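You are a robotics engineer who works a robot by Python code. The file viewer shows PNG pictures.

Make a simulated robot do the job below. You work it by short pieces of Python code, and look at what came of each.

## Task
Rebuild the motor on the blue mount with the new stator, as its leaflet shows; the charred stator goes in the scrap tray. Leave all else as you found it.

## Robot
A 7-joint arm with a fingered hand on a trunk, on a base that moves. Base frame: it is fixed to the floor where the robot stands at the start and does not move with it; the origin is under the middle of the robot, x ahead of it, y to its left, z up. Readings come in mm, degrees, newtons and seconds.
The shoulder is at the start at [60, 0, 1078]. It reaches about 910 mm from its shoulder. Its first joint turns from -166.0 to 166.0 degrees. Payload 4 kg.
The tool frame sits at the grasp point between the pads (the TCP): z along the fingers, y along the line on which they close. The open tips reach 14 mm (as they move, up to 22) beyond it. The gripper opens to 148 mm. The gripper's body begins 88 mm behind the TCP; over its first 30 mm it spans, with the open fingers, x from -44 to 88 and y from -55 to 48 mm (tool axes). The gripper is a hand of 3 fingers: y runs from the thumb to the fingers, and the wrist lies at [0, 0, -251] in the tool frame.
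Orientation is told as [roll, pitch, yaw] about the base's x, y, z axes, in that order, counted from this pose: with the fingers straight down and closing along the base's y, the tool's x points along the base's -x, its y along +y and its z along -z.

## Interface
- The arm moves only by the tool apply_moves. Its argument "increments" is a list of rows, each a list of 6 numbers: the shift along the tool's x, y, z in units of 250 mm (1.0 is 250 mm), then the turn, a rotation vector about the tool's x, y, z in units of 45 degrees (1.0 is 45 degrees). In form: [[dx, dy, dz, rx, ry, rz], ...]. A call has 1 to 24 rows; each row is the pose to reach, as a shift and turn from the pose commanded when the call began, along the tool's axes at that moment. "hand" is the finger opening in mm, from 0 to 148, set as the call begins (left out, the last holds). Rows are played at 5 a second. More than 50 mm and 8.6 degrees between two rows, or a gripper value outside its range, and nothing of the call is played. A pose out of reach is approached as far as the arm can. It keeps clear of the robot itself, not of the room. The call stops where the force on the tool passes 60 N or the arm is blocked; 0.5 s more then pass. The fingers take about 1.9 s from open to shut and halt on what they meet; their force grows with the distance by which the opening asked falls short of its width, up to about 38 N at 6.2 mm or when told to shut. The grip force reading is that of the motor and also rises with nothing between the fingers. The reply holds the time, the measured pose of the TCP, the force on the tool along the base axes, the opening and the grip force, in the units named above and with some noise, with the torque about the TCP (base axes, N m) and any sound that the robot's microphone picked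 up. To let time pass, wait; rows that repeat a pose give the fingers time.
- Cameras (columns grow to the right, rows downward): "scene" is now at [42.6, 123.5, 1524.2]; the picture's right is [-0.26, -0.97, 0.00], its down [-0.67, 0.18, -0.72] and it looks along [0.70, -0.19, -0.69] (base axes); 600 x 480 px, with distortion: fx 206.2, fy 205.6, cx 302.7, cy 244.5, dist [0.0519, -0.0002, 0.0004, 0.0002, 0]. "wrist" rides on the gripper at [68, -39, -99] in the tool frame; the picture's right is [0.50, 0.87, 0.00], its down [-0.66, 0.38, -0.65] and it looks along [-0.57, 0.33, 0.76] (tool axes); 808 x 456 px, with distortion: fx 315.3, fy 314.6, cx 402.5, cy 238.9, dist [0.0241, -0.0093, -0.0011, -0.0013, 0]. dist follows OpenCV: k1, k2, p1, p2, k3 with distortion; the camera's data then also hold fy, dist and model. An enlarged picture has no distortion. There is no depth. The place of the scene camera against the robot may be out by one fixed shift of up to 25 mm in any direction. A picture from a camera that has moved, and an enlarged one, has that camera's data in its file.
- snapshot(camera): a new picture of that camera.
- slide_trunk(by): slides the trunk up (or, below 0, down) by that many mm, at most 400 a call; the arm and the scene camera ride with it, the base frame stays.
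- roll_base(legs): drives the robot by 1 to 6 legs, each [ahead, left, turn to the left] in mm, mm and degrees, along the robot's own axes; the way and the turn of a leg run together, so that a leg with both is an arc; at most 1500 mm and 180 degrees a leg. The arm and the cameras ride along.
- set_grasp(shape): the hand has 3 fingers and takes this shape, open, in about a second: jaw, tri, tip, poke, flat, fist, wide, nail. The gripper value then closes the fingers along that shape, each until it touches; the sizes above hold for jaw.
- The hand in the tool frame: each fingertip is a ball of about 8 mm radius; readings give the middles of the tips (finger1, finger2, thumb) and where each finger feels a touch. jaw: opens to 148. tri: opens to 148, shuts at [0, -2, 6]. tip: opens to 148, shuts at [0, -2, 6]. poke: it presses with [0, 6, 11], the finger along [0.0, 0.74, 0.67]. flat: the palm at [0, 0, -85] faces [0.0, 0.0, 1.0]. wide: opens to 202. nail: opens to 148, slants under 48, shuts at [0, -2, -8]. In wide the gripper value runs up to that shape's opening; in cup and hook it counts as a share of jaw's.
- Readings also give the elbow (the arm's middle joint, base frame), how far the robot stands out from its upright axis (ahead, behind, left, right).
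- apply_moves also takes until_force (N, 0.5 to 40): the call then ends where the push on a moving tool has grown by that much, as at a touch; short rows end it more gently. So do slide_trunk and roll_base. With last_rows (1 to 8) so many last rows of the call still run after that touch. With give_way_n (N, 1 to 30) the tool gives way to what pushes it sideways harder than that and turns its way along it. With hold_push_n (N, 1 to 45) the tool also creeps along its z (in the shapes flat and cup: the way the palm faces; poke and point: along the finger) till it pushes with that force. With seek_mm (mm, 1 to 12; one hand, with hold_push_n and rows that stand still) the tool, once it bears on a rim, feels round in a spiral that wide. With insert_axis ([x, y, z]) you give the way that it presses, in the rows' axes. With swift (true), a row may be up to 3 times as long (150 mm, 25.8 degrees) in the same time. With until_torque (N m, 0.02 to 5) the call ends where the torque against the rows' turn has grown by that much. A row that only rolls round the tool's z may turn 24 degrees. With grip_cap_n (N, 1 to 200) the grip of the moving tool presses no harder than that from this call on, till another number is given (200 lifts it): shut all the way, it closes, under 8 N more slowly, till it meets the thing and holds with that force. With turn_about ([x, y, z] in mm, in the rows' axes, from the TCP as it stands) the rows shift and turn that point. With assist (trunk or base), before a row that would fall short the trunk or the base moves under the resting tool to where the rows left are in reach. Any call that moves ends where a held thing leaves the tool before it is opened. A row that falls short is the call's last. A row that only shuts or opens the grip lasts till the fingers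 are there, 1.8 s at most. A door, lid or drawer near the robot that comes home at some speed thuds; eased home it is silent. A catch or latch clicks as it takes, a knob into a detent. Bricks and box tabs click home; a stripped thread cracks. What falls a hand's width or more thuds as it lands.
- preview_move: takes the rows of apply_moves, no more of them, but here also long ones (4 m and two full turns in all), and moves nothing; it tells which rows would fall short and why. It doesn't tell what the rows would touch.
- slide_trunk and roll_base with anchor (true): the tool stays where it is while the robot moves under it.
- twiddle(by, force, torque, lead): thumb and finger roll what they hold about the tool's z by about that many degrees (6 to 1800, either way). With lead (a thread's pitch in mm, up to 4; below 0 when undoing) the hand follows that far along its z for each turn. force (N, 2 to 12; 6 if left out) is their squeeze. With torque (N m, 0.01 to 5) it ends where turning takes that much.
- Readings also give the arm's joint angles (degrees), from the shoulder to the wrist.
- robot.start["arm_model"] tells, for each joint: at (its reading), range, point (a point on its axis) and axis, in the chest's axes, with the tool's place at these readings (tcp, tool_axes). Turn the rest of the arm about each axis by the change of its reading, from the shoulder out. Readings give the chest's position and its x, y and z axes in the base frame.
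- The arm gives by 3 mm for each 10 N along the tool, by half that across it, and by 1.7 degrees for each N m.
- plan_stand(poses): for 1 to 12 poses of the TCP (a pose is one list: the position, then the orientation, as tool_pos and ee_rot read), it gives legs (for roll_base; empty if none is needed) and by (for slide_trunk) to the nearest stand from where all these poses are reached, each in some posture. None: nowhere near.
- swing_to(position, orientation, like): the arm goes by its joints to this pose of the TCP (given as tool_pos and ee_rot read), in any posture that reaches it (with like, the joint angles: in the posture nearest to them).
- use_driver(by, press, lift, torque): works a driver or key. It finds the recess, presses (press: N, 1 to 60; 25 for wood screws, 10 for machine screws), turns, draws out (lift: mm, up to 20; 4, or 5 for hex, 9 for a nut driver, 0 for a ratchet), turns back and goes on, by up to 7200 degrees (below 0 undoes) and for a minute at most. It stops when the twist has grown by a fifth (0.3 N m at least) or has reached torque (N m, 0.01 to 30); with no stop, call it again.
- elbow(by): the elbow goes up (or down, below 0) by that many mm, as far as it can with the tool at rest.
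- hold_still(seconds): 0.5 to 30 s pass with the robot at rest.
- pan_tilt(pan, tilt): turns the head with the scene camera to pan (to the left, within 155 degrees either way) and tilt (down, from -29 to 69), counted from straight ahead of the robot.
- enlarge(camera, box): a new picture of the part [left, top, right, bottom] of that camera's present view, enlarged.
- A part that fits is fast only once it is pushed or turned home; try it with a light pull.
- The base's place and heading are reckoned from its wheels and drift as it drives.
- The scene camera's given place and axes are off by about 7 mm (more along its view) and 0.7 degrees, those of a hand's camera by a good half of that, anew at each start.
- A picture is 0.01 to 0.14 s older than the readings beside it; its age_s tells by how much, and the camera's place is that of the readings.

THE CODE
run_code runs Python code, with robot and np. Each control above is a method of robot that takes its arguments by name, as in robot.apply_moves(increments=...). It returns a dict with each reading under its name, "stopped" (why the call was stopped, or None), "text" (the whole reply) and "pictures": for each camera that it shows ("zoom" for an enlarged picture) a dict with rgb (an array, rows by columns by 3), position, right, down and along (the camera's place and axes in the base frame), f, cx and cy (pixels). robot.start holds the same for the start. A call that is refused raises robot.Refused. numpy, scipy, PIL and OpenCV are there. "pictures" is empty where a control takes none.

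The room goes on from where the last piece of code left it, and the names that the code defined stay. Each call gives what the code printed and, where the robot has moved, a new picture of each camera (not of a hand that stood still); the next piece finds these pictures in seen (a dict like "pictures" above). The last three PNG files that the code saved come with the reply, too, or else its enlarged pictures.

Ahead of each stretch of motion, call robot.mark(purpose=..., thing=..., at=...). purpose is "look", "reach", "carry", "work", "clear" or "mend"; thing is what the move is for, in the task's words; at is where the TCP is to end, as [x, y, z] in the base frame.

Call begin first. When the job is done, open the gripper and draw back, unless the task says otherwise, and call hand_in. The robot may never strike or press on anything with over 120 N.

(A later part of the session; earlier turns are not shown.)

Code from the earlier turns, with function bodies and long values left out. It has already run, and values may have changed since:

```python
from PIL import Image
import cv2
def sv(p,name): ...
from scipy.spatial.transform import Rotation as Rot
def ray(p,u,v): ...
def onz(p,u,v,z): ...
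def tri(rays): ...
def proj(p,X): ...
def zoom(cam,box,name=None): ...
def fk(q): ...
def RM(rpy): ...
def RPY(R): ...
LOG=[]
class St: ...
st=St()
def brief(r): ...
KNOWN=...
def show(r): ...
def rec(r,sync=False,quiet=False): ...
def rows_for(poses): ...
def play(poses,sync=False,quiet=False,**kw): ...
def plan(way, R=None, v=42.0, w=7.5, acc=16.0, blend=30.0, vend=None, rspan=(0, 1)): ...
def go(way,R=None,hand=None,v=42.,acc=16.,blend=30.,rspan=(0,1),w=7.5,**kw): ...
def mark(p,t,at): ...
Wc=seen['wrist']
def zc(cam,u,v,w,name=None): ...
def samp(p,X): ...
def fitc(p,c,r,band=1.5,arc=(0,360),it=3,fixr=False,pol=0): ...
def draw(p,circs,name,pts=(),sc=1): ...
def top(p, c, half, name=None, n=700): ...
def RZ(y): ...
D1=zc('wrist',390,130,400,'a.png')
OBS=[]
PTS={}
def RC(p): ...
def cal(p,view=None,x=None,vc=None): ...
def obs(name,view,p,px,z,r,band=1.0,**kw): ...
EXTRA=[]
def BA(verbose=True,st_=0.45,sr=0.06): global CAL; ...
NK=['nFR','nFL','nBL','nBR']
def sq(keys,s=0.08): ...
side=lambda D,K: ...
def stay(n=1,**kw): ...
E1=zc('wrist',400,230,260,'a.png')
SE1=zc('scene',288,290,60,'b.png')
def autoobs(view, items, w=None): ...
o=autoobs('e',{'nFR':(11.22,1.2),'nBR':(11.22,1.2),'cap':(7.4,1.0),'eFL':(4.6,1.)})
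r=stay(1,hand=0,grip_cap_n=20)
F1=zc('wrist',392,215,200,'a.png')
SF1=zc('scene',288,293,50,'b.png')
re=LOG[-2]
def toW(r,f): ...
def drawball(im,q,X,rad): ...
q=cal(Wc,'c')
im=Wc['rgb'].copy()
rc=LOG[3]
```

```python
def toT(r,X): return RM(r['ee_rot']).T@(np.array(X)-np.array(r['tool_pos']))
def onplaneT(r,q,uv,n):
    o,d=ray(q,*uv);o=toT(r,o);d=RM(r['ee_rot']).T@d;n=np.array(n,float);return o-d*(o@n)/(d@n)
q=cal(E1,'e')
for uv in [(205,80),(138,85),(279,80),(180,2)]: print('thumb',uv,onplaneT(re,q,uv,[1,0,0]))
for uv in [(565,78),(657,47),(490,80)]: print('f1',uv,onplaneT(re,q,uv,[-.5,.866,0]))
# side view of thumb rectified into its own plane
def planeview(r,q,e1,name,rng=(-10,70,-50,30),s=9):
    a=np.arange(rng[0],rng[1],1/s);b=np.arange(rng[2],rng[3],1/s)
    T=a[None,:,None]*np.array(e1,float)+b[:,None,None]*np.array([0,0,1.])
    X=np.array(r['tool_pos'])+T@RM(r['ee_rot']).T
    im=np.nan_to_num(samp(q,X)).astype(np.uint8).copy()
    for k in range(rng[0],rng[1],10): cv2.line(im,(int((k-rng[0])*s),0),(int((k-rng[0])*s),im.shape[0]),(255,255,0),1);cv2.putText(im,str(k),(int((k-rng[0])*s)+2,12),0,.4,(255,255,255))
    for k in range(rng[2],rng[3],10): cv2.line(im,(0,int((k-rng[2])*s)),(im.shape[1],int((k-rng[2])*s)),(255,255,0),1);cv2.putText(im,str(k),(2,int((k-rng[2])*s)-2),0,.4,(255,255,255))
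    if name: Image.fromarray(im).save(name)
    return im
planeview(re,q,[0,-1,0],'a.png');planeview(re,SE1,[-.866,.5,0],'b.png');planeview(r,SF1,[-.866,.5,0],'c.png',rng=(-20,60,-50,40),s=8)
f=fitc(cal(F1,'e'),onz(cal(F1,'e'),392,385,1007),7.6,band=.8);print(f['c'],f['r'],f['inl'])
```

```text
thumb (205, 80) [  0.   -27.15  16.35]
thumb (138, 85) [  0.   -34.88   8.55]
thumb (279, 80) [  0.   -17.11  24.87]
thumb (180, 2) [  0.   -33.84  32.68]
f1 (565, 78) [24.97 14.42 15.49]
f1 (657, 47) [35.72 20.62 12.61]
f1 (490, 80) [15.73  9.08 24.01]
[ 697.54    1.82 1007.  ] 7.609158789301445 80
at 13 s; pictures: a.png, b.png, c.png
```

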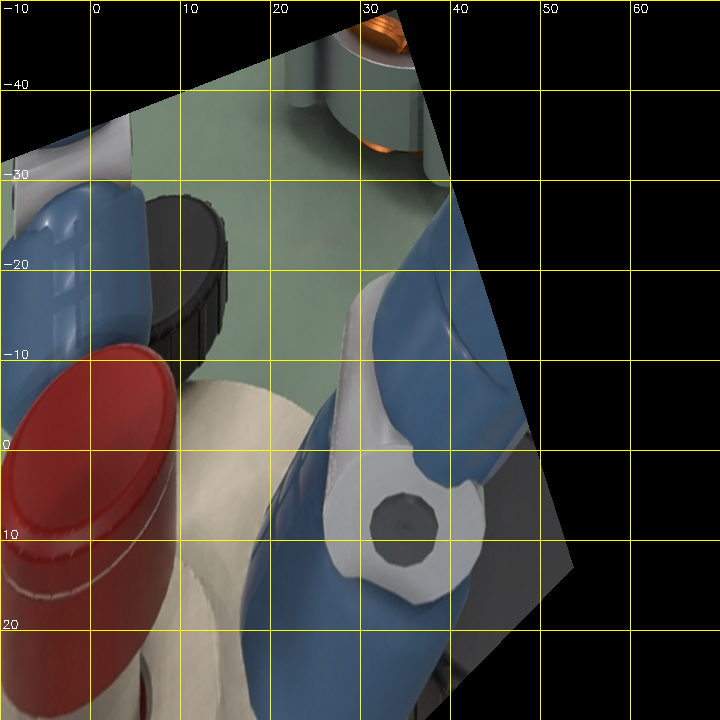

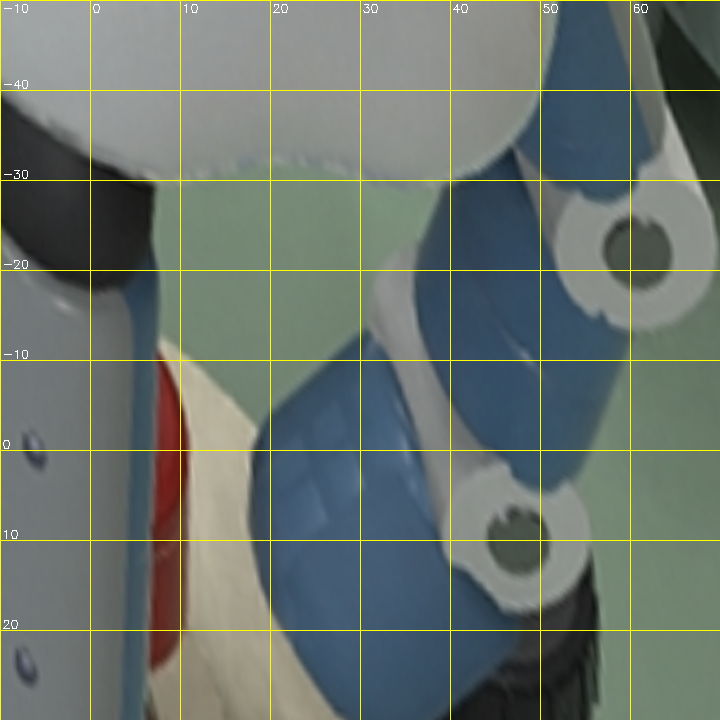

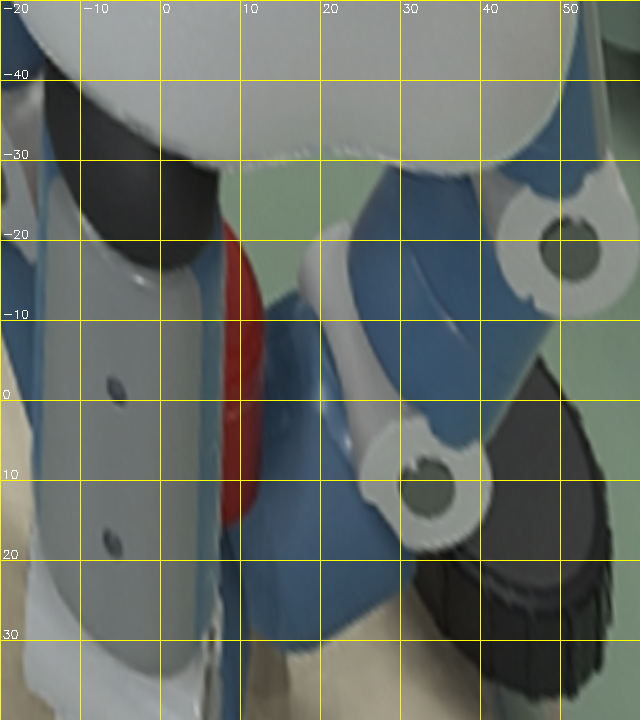

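```python
# camera axes in tool frame
RCT=RM(LOG[3]['ee_rot']).T@RC(Wc); print(RCT)
EXTRA.append(lambda D,c,V:((RCT@c[:3])[2]+9)/0.3)
BA()
mark('mend','red cap',[696,0.5,1003])
r=stay(2,hand=17); print(r['fingertips'])
G1=zc('wrist',392,215,200,'a.png'); zc('scene',288,293,50,'b.png');
```

```text
[[ 0.5  -0.66 -0.57]
 [ 0.87  0.38  0.33]
 [ 0.   -0.65  0.76]]
CAL [ 3.87  2.82 -9.34  0.17 -0.   -0.03] sd [1.26 1.03 0.9  0.17 0.26 0.29] cost 17.57900467831525 48
 view c [-0.04  0.24 -0.02  0.01 -0.01  0.01]
 view d [-0.29  0.06  0.04  0.    0.02  0.03]
 view e [ 0.33 -0.3  -0.02 -0.02 -0.02 -0.04]
  cap [ 696.12    0.6  1007.12] [1.24 1.36 1.3 ]
  eBL [912.48 149.63 910.87] [2.41 2.52 2.08]
  eBR [922.94  82.93 910.86] [2.28 2.3  2.08]
  eFL [845.81 139.16 910.88] [2.07 2.29 2.07]
  eFR [856.28  72.47 910.86] [1.91 2.04 2.07]
  nBL [724.13  39.22 976.99] [1.35 1.52 1.46]
  nBR [734.62 -27.48 976.97] [1.29 1.36 1.46]
  nFL [657.49  28.7  976.99] [1.29 1.46 1.46]
  nFR [667.99 -37.98 976.98] [1.22 1.31 1.46]
  ring [ 923.76 -103.78  889.32] [3.46 2.1  3.42]
t=14.9 pos=[696.0, 0.4, 996.3] rot=[0.0, 0.0, 39.0] F=[-0.7, -0.1, 0.7] M=[-0.03, -0.04, -0.02] gap=15.9 gf=0.2 stop=None
   > mean force: [-0.39, -0.48, -1.59] | touch: [[3.5, 1.1, 2.9], -, -] | joints allow a turn about the tool's z of: [340.0, -70.0]
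[[9.2, 4.0, 3.3], [-9.9, 6.8, 3.1], [-0.2, -11.3, 4.2]]
at 15 s; pictures: scene, wrist, a.png, b.png
```

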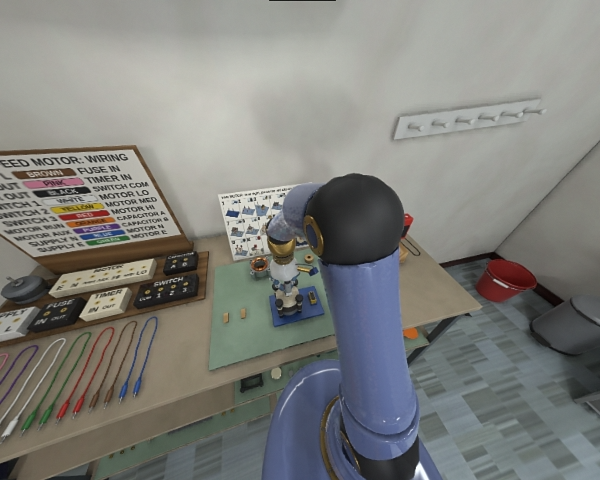

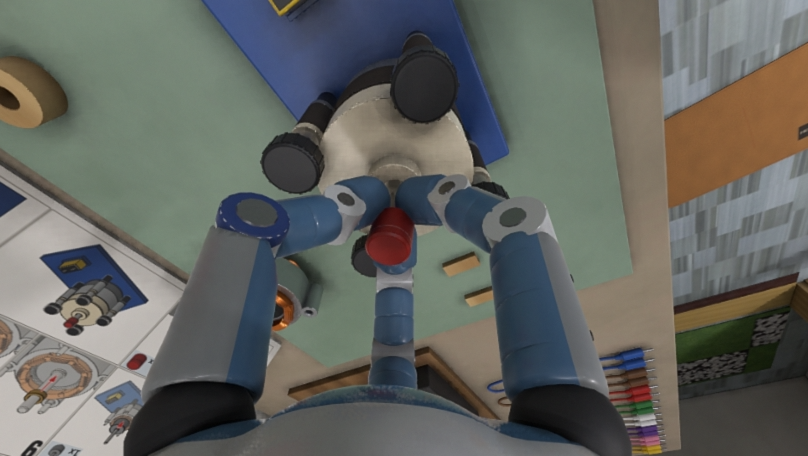

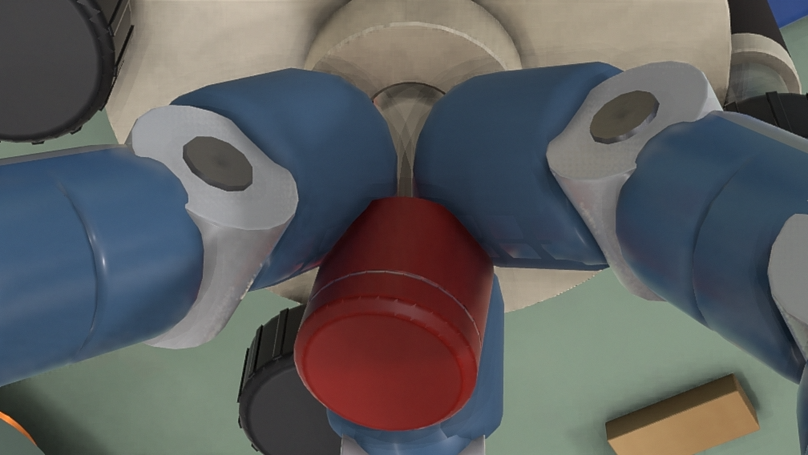

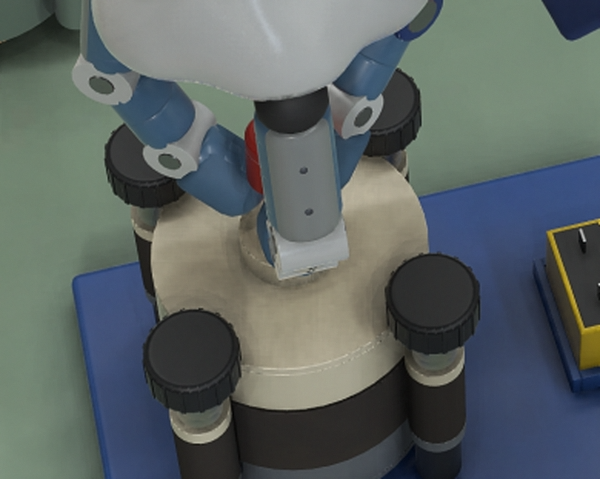

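```python
G2=zc('wrist',394,205,135); 
Image.fromarray(cv2.resize((np.clip(G2['rgb'][:,200:600]/255.*1.6,0,1)**.8*255).astype(np.uint8),None,fx=2.2,fy=2.2,interpolation=cv2.INTER_CUBIC)).save('a.png')
AXM=np.mean([PTS[k] for k in NK],0)[:2]; print(AXM)
def zaxis(q,uv,c,rad=0):
    # height at which the ray meets the upright cylinder (near side) or passes its axis
    o,d=ray(q,*uv);h=np.hypot(*d[:2]);s=((np.array(c)-o[:2])@d[:2])/h-rad;X=o+d*s/h;return X
q=cal(E1,'e')
for n,uv,rad in [('boss top centre',(384,107),0),('cap bottom near',(380,119),9),('cap line',(379,170),9),('cap top c',(377,241),0)]: print(n,zaxis(q,uv,AXM,rad))
q=cal(D1,'d')
for n,uv,rad in [('boss top centre',(435,273),0),('cap bottom near',(436,272),9),('cap top c',(436,335),0)]: print(n,zaxis(q,uv,AXM,rad))
for z in (964,968,972):
    q=cal(E1,'e');f=fitc(q,onz(q,384,107,z),13,band=2,arc=(180,330));print(z,f['c'],f['r'],f['inl'])
q=cal(E1,'e');draw(q,[([*AXM,z],5) for z in (968,980,990,1000)]+[([*AXM,990],9),([*AXM,1007],9)],'b.png')
q=cal(G1,'e');draw(q,[([*AXM,z],5) for z in (968,980,990,1000)]+[([*AXM,1015],9)],'c.png',pts=[toW(r,f) for f in r['fingertips']])
```

```text
[696.06   0.62]
boss top centre [695.74   0.76 972.98]
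cap bottom near [692.55  -7.68 990.4 ]
cap line [ 692.42   -7.62 1002.31]
cap top c [ 695.99    0.64 1005.7 ]
boss top centre [695.96   0.65 973.03]
cap bottom near [692.74  -7.76 991.33]
cap top c [ 696.03    0.62 1005.75]
964 [697.98   5.41 964.  ] 14.682095797043416 79
968 [696.99   3.16 968.  ] 14.292688694141415 76
972 [695.97   0.87 972.  ] 13.871556427562473 75
at 15 s; pictures: a.png, b.png, c.png
```

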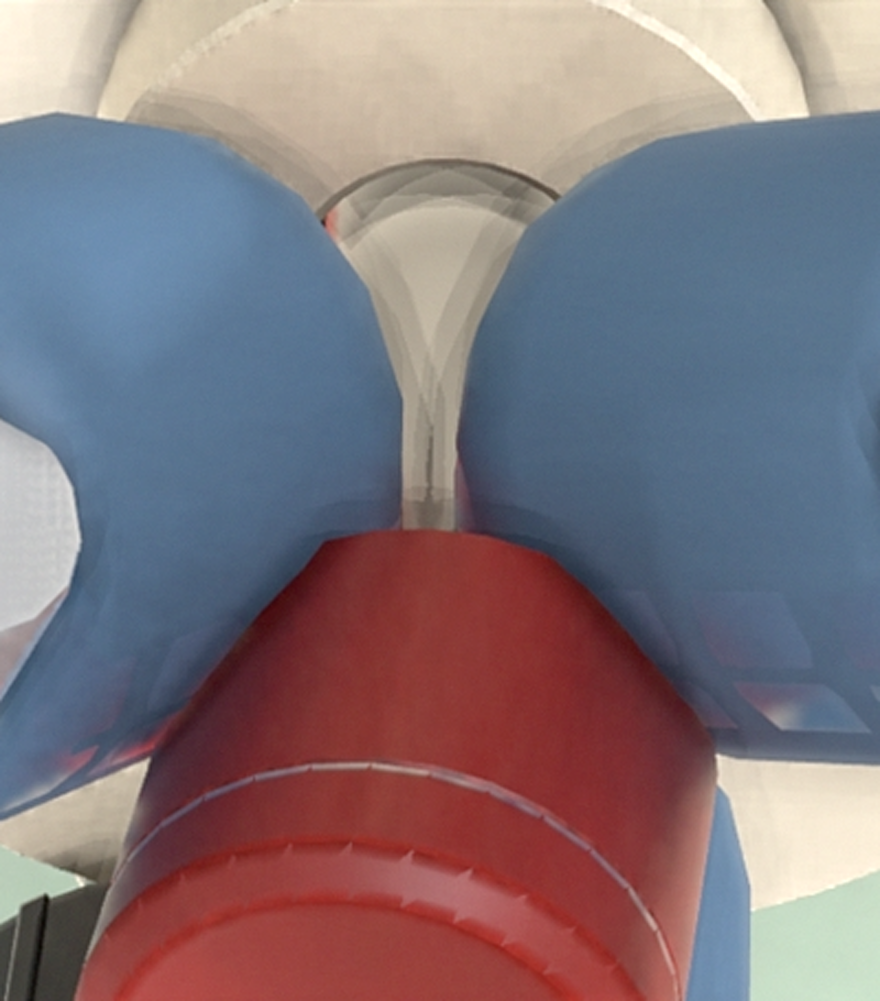

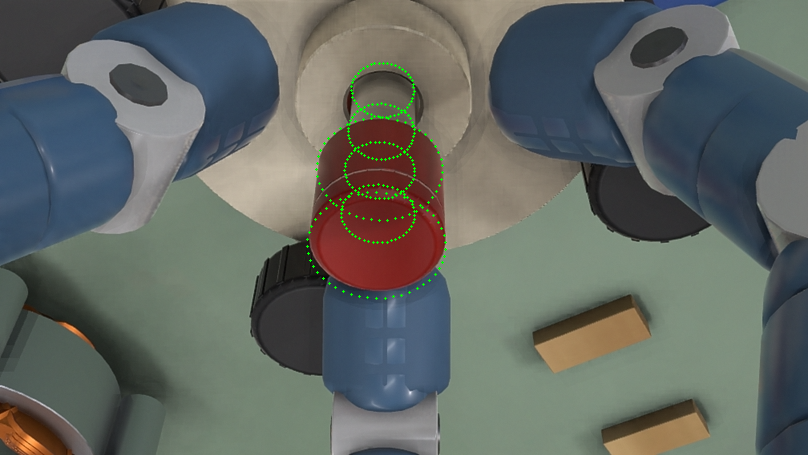

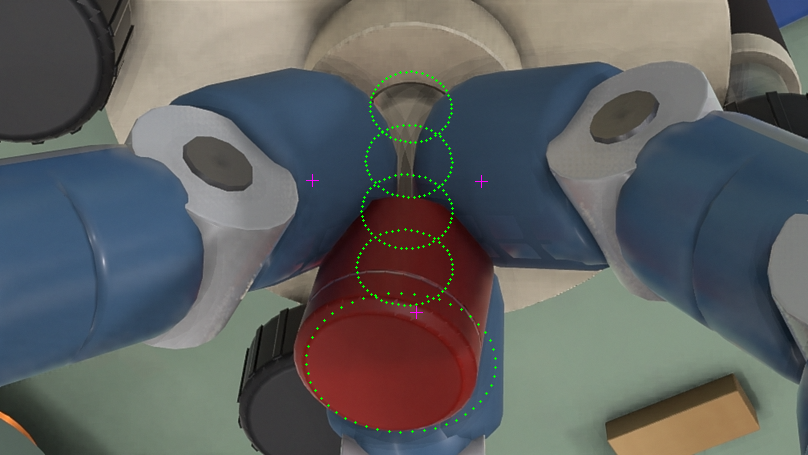

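```python
st.p=np.array([697,0.9,996.])
r=play([(st.p+[0,0,dz],st.R) for dz in (0,2,5,8,9)],hand=32); print(r['fingertips'])
H1=zc('wrist',392,215,200,'a.png'); zc('scene',288,293,50,'b.png');
```

```text
t=16.8 pos=[696.3, 0.4, 1006.1] rot=[0.0, -0.1, 39.0] F=[0.1, 0.6, 0.5] M=[-0.03, 0.02, -0.01] gap=31.6 gf=0.1 stop=None
   > joints allow a turn about the tool's z of: [340.0, -70.0]
[[21.2, 12.2, 6.2], [-19.9, 11.8, 5.7], [0.4, -23.3, 6.5]]
at 17 s; pictures: scene, wrist, a.png, b.png
```

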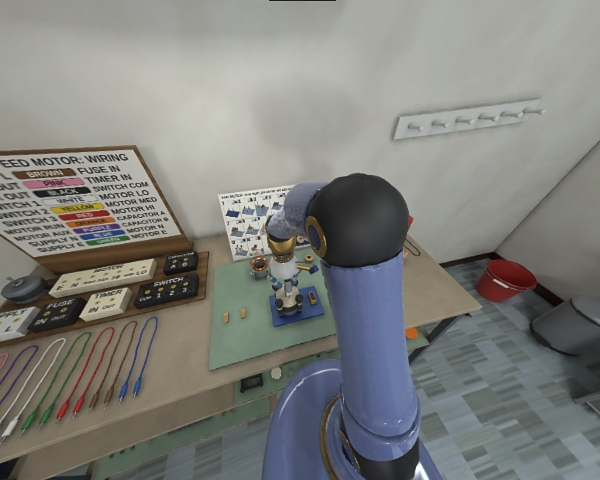

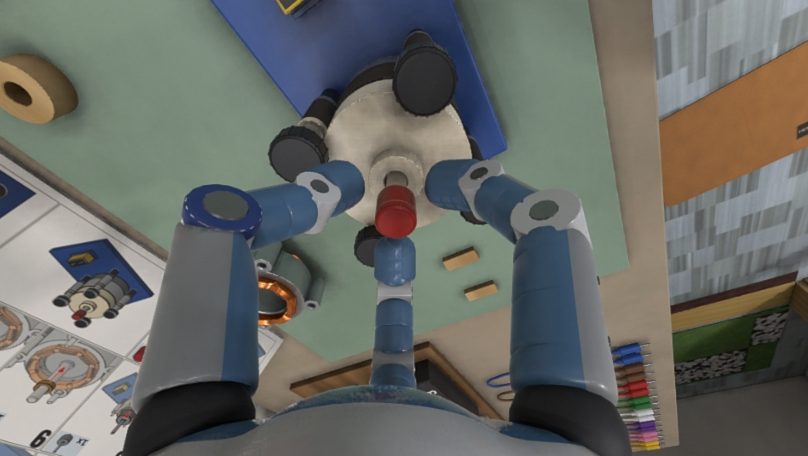

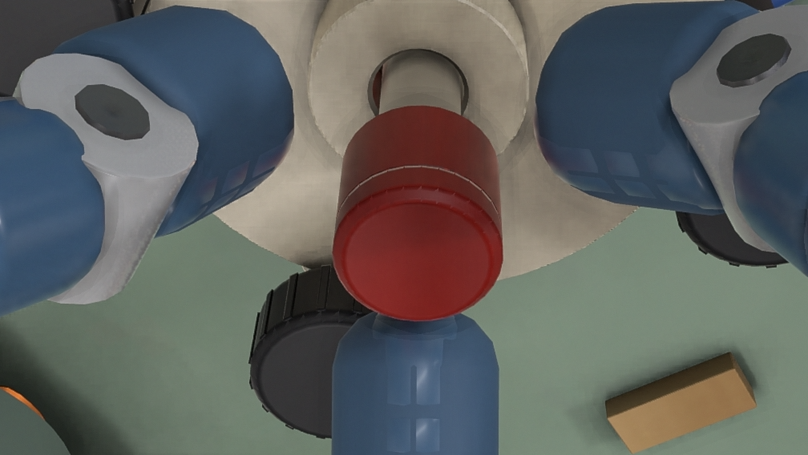

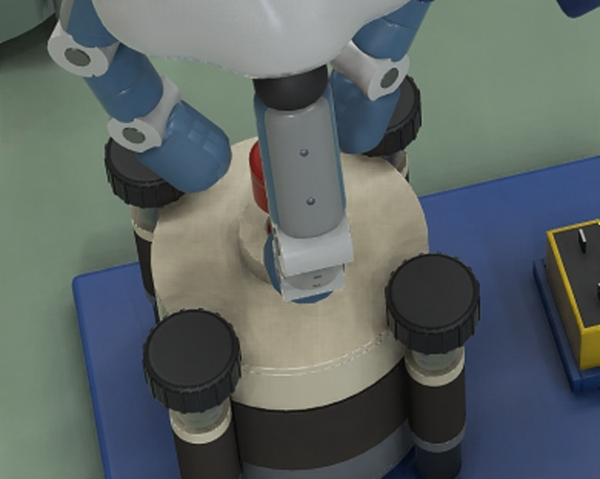

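```python
q=cal(H1)
for n,uv,rad in [('boss top centre',(418,96),0),('cap bottom near',(420,105),8.8),('cap line',(420,166),8.8),('cap top c',(418,257),0)]: print(n,zaxis(q,uv,AXM,rad))
mark('reach','red cap',[696,0.5,1005])
r=stay(1,hand=0,grip_cap_n=6); print(r['fingertips'])
I1=zc('wrist',392,215,200,'a.png'); zc('scene',288,293,50,'b.png');
```

```text
boss top centre [695.77   0.74 970.65]
cap bottom near [692.03  -7.23 987.57]
cap line [691.85  -7.16 999.93]
cap top c [ 695.25    0.96 1004.22]
t=18.3 pos=[696.1, 0.3, 1005.8] rot=[0.0, 0.0, 39.0] F=[-0.5, -0.5, -0.1] M=[-0.03, 0.01, -0.02] gap=14.6 gf=5.8 stop=None
   > mean force: [-0.02, 0.13, 0.38] | touch: [[7.0, 4.3, 6.1], [-7.2, 3.8, 5.9], [-0.1, -10.4, 4.9]] | joints allow a turn about the tool's z of: [340.0, -70.0]
[[12.5, 7.4, 6.7], [-11.6, 6.1, 5.7], [-0.1, -15.1, 5.1]]
at 18 s; pictures: scene, wrist, a.png, b.png
```

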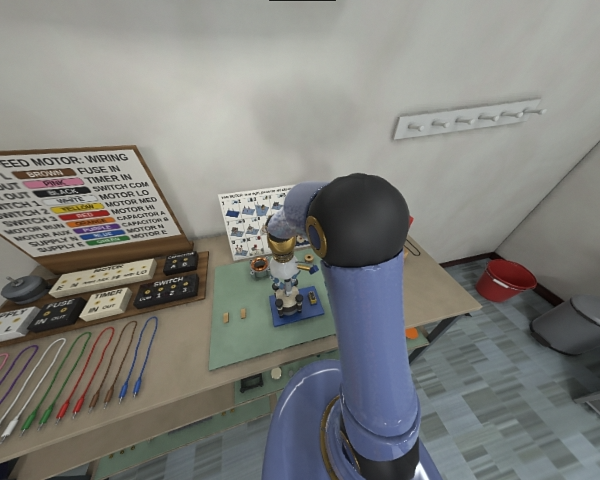

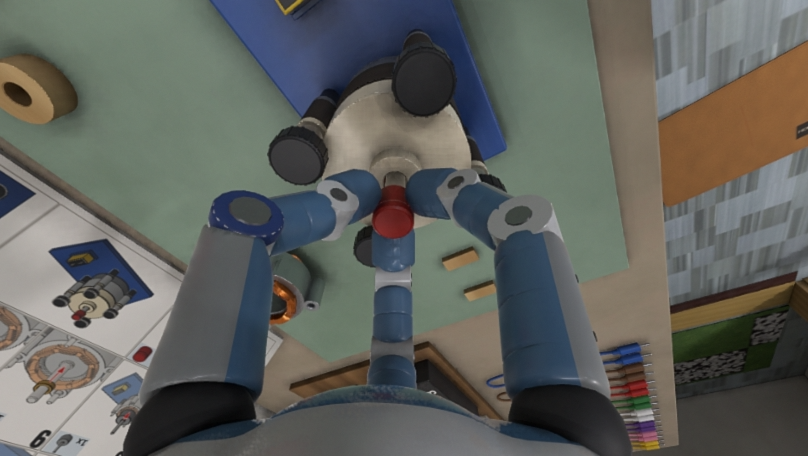

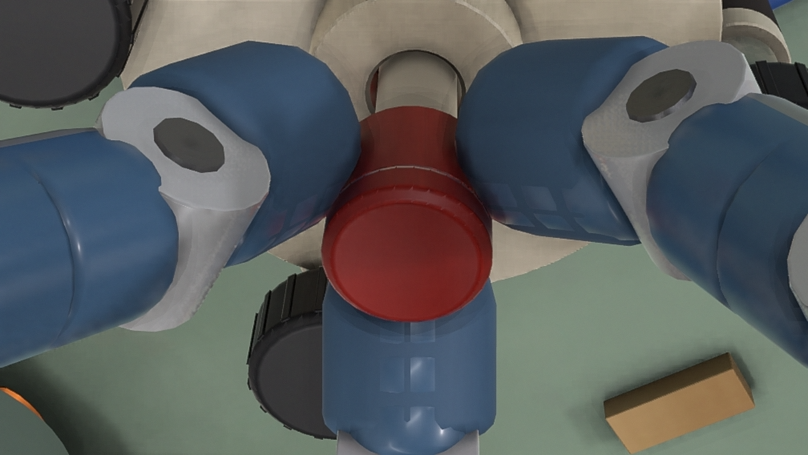

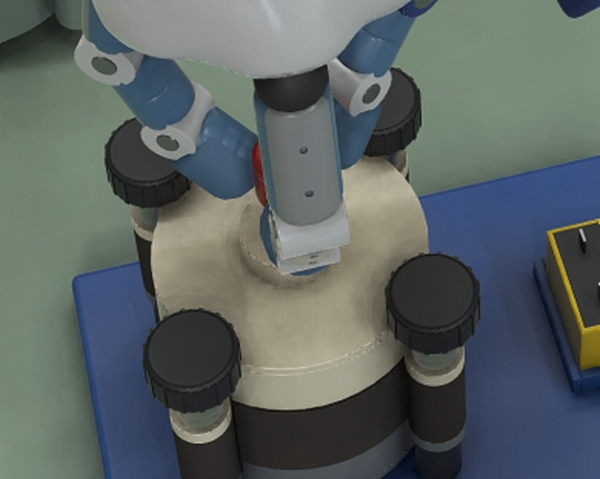

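```python
mark('carry','red cap',[665,-225,886])
r=go(st.p+[0,0,24],v=5,acc=4,until_force=6); print(r['fingertips'])
J1=zc('wrist',392,190,260,'a.png'); zc('scene',288,290,60,'b.png');
```

```text
t=20.0 pos=[697.2, 1.4, 1028.1] rot=[0.0, -0.1, 39.0] F=[-0.3, -1.0, 0.4] M=[0.03, -0.01, -0.02] gap=14.6 gf=5.5 stop=None
   > touch: [[6.7, 5.2, 5.8], [-8.0, 3.7, 6.1], [0.1, -10.1, 5.0]] | joints allow a turn about the tool's z of: [340.0, -70.0]
[[12.5, 7.4, 6.7], [-11.6, 6.1, 5.7], [-0.1, -15.1, 5.1]]
at 20 s; pictures: scene, wrist, a.png, b.png
```

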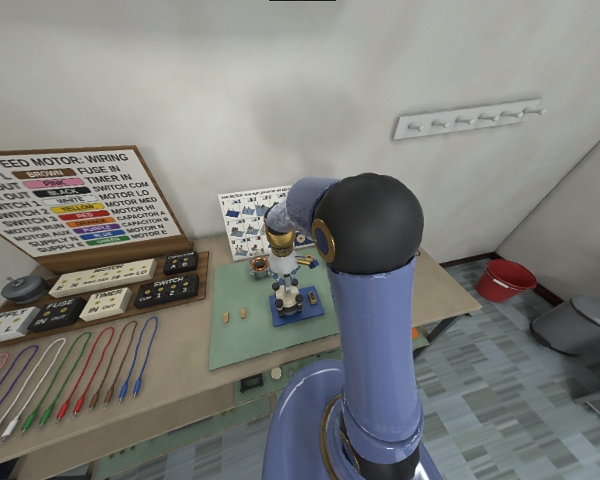

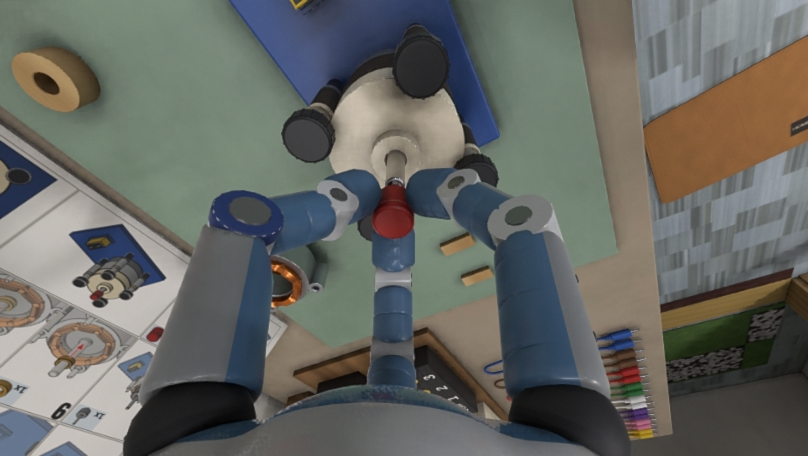

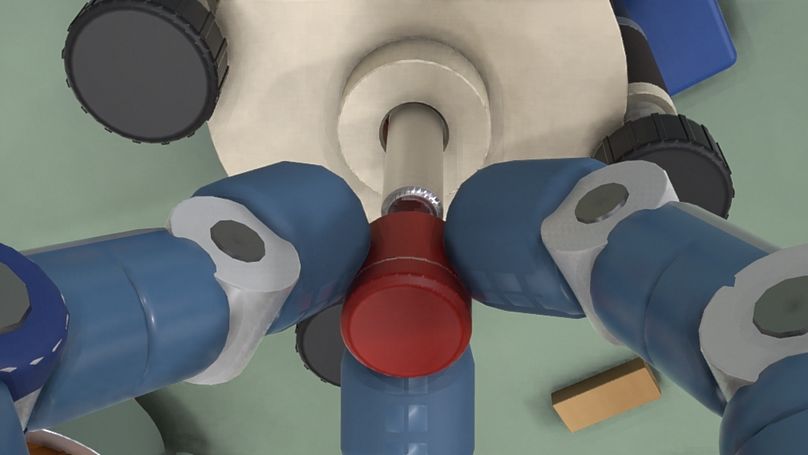

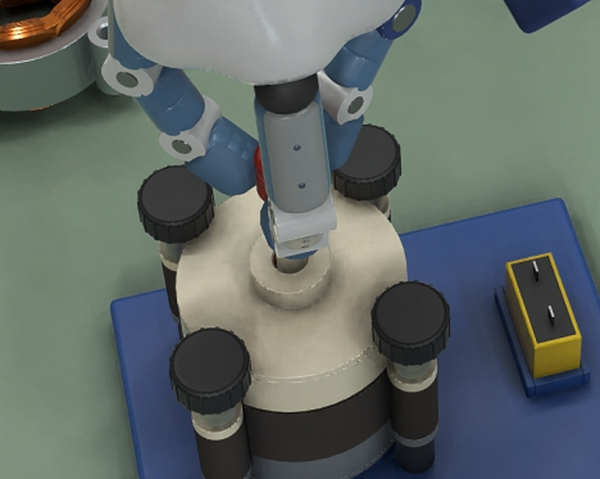

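```python
VR={'c':LOG[3],'d':LOG[4],'e':LOG[5],'f':LOG[-1]}
o=autoobs('f',{'nFR':(11.22,1.2),'nBR':(11.22,1.2),'ring':(19.5,1.5),'eFL':(4.6,1.)})
print(zaxis(cal(J1,'f'),(411,186),AXM,5), zaxis(cal(J1,'f'),(414,130),AXM,0))
r=go([[690,-30,1040],[665,-225,1000],[665,-225,915]],RZ(-6),blend=70)
```

```text
nFR [667.18 -38.49 976.98] d [-0.81 -0.52] r=11.47 92 True
nBR [733.77 -27.93 976.97] d [-0.85 -0.44] r=11.06 119 True
ring [ 922.89 -103.92  889.32] d [-0.87 -0.14] r=19.76 120 False
eFL [844.78 138.22 910.88] d [-1.03 -0.93] r=4.61 116 True
[693.84  -3.87 999.16] [695.72   0.76 970.03]
t=22.6 pos=[666.5, -224.8, 915.1] rot=[0.0, -0.1, -5.9] F=[-0.8, 0.0, -0.3] M=[0.02, -0.01, 0.0] gap=15.1 gf=5.5 stop=None
   > touch: [[6.7, 6.1, 5.7], [-5.7, 4.8, 5.9], [-0.1, -9.3, 5.5]] | joints allow a turn about the tool's z of: [330.0, -130.0]
at 23 s; pictures: scene, wrist, 100_zoom.png, 101_zoom.png, 102_zoom.png
```

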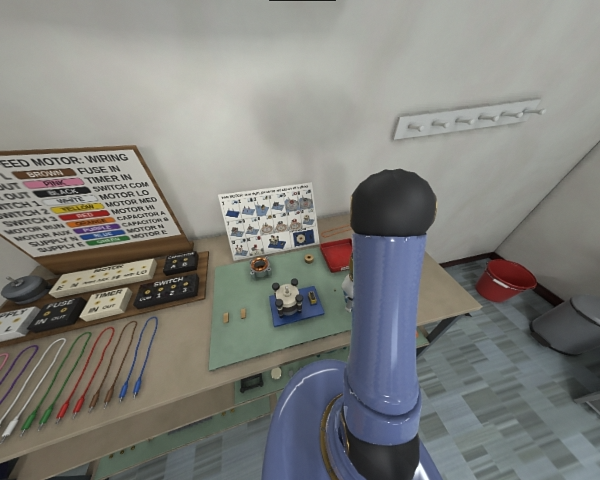

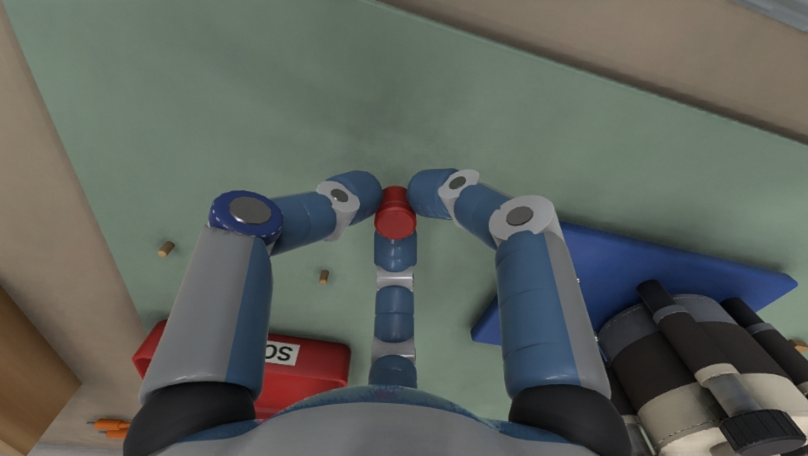

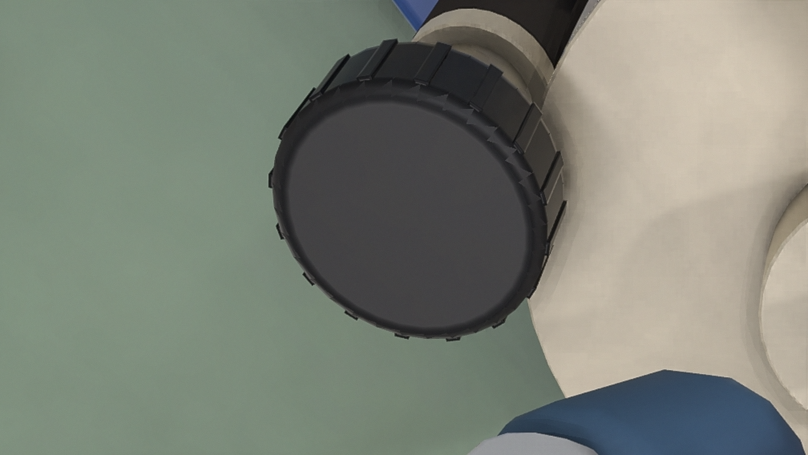

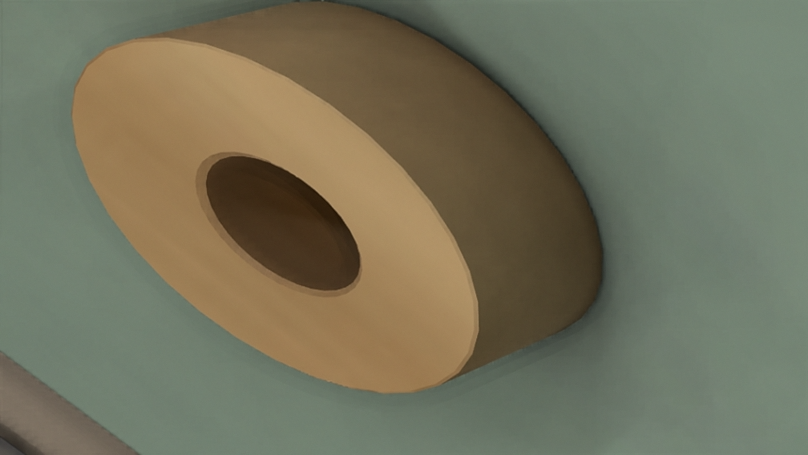

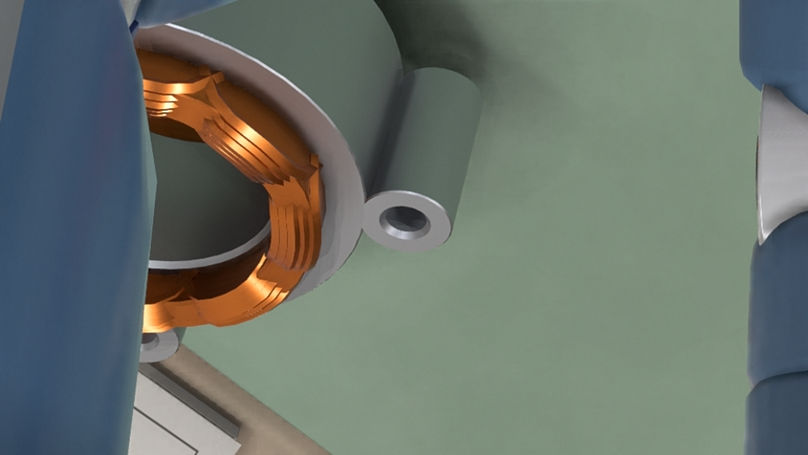

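```python
VR['g']=LOG[-1]
K1=zc('wrist',700,370,300,'a.png'); K2=zc('wrist',324,277,135); K3=zc('wrist',166,248,135); K4=zc('wrist',250,370,260)
Image.fromarray(np.vstack([K2['rgb'],K3['rgb']])).save('b.png'); SK=zc('scene',292,298,70,'c.png'); SK2=zc('scene',310,280,100)
```

```text
at 23 s; pictures: a.png, b.png, c.png
```

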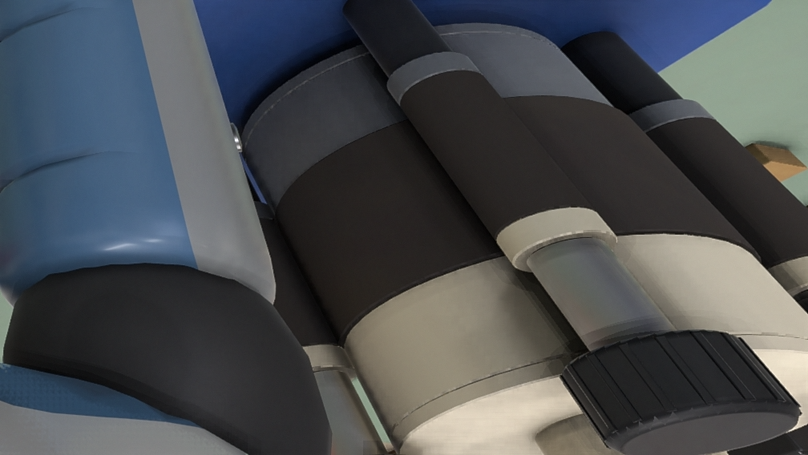

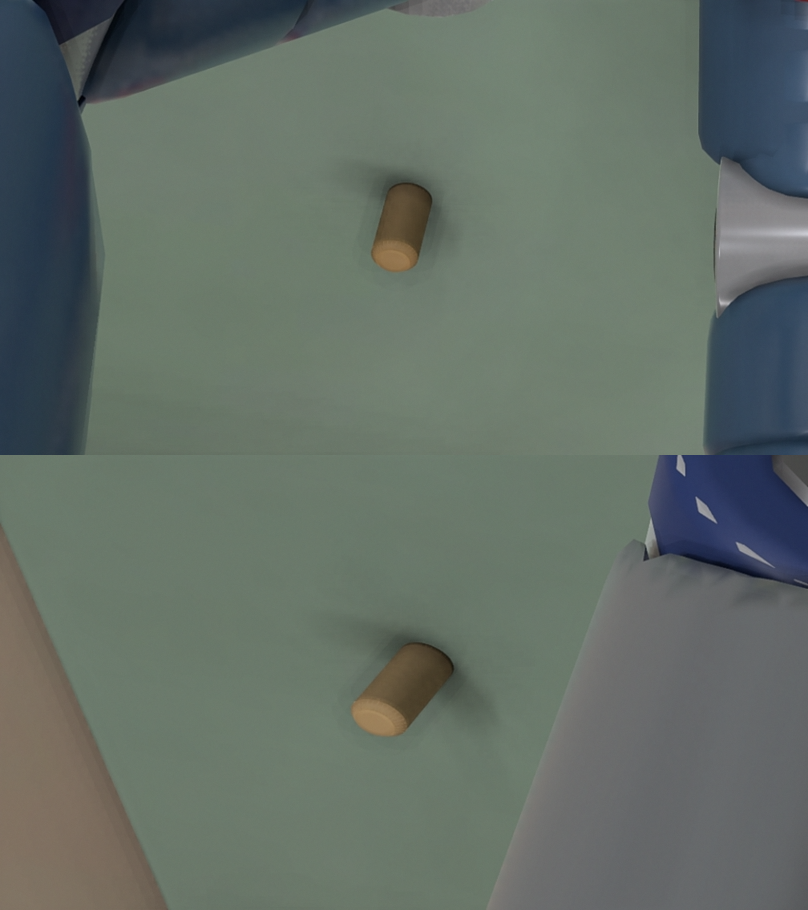

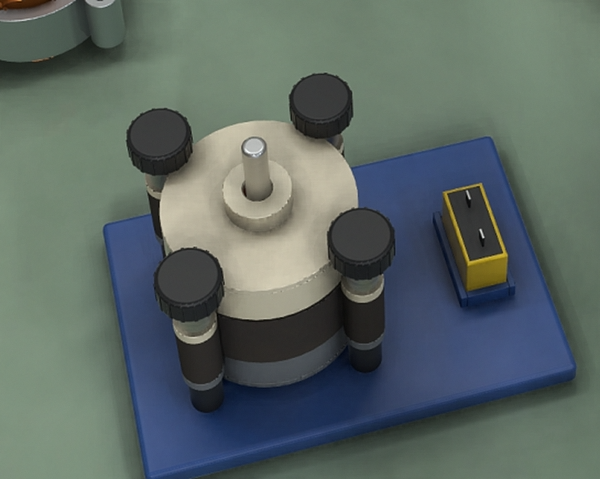

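```python
q=cal(K1);c=PTS['nFR'][:2]
for n,uv,rad in [('nut top c',(705,433),0),('head bottom near',(650,334),12.5),('head top near',(697,402),12.3),('shank bottom near',(567,238),6.5),('ear top near',(567,230),8.3),('stator top',(545,211),8.3),('stator bot',(438,73),8.3),('rear ear bot',(428,54),8.3)]: print(n,zaxis(q,uv,c,rad))
for n,uv,rad in [('shield side top',(480,390),40),('stator top',(420,284),40),('stator bot',(340,150),40)]: print(n,zaxis(q,uv,AXM,rad))
for z in (862,866,870,874,878):
    print(z,onz(cal(K2),394,260,z),onz(cal(K3),376,718-455,z))
r=go([665,-225,876],v=5,acc=5,until_force=2.5); print(r['fingertips'])
```

```text
nut top c [668.5  -38.17 974.41]
head bottom near [661.8  -49.03 962.94]
head top near [662.52 -49.07 972.96]
shank bottom near [664.84 -43.74 943.9 ]
ear top near [663.44 -45.15 943.26]
stator top [664.35 -45.48 939.12]
stator bot [664.39 -45.49 906.91]
rear ear bot [663.69 -45.24 902.12]
shield side top [694.7  -43.59 960.94]
stator top [694.05 -43.19 940.76]
stator bot [693.7  -42.98 909.04]
862 [ 776.91 -235.84  862.  ] [ 793.27 -344.1   862.  ]
866 [ 772.16 -236.3   866.  ] [ 788.11 -341.85  866.  ]
870 [ 767.41 -236.75  870.  ] [ 782.95 -339.59  870.  ]
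874 [ 762.65 -237.21  874.  ] [ 777.78 -337.33  874.  ]
878 [ 757.9  -237.67  878.  ] [ 772.62 -335.07  878.  ]
t=24.8 pos=[664.8, -225.1, 883.0] rot=[0.1, -0.1, -5.9] F=[-0.6, 0.7, 2.9] M=[0.02, -0.01, 0.02] gap=15.5 gf=6.3 stop=stopped in row 9: the force on the tool changed by as much as was asked; the commanded pose now lies on the row's line, as far along as the tool got
   > touch: [[8.2, 5.7, 7.1], [-7.6, 5.0, 7.0], [-0.1, -9.2, 5.5]] | joints allow a turn about the tool's z of: [330.0, -130.0] | stopped in row 9: the force on the tool changed by as much as was asked; the commanded pose now lies on the row's line, as far along as the tool got
[[11.8, 7.2, 5.3], [-10.8, 7.2, 5.8], [-0.1, -15.1, 5.1]]
at 25 s; pictures: scene, wrist
```

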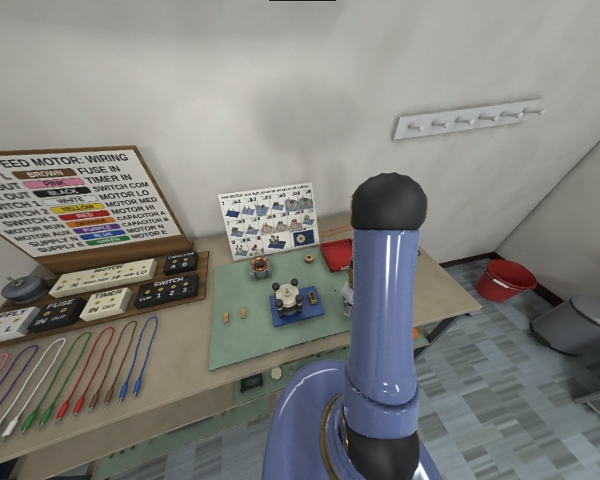

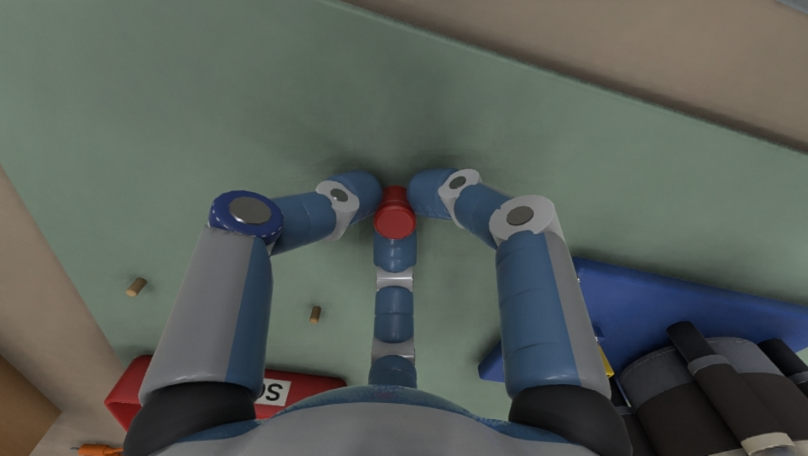

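```python
VR['h']=LOG[-1]
M2=zc('wrist',315,314,135); M3=zc('wrist',135,287,135); M1=zc('wrist',394,210,135)
CAPPOSE=(np.array([665,-225,883.5]),-6)
def play(poses,sync=False,quiet=False,**kw):
    p0,R0_=st.p.copy(),st.R.copy()
    r=robot.apply_moves(increments=rows_for(poses),**kw)
    st.last=r; LOG.append({k:v for k,v in r.items() if k!='pictures'})
    if sync or (r['stopped'] and "row's line" not in r['stopped']):
        st.p=np.array(r['tool_pos'],float); st.R=RM(r['ee_rot'])
    elif r['stopped']:
        L=[(p0,R0_)]+list(poses);m=np.array(r['tool_pos']);Rm=RM(r['ee_rot']);best=None
        for (a,Ra),(b,Rb) in zip(L[:-1],L[1:]):
            rv=Rot.from_matrix(Ra.T@Rb).as_rotvec()
            for t in np.linspace(0,1,41):
                x=a+(np.array(b)-a)*t;Rx=Ra@Rot.from_rotvec(rv*t).as_matrix()
                e=np.linalg.norm(x-m)**2+(100*Rot.from_matrix(Rx.T@Rm).magnitude())**2
                if best is None or e<best[0]: best=(e,x,Rx)
        st.p,st.R=best[1],best[2]
    else:
        st.p=np.array(poses[-1][0],float); st.R=poses[-1][1]
    LOG[-1]['cmd']=st.p.copy()
    if not quiet: show(r)
    return r
def show(r):
    print(brief(r)[:150].split(' stop=')[0],'cmd',st.p)
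    ex=[l for l in r['text'].split('\n') if l and not l.startswith(KNOWN+('joints allow',))]
    if ex: print('   >',' | '.join(ex))
st.p=np.array([665,-225,883.0]);st.R=RZ(-6)
mark('clear','red cap',[665,-225,920])
stay(2,hand=36)
n=PTS['nFR']-[0.4,0.2,0]
mark('reach','front right nut',[n[0],n[1],977.5])
r=go([[665,-225,960],[666,-130,1030],[n[0],n[1],1030],[n[0],n[1],1005]],RZ(-53),hand=40,blend=45,rspan=(.12,.9))
```

```text
t=26.5 pos=[665.8, -225.0, 883.8] rot=[0.0, -0.1, -5.9] F=[-0.3, 0.5, -0.4] M=[0.0, 0.0, -0.01] gap=35.9 gf=0.0 cmd [ 665. -225.  883.]
   > mean force: [-0.09, -0.14, 0.98]
t=29.2 pos=[668.8, -38.8, 1005.5] rot=[0.1, 0.0, -53.1] F=[0.1, -0.5, 0.4] M=[-0.03, -0.03, -0.02] gap=39.7 gf=0.1 cmd [ 667.59  -38.18 1005.  ]
at 29 s; pictures: scene, wrist, 113_zoom.png, 114_zoom.png, 115_zoom.png
```

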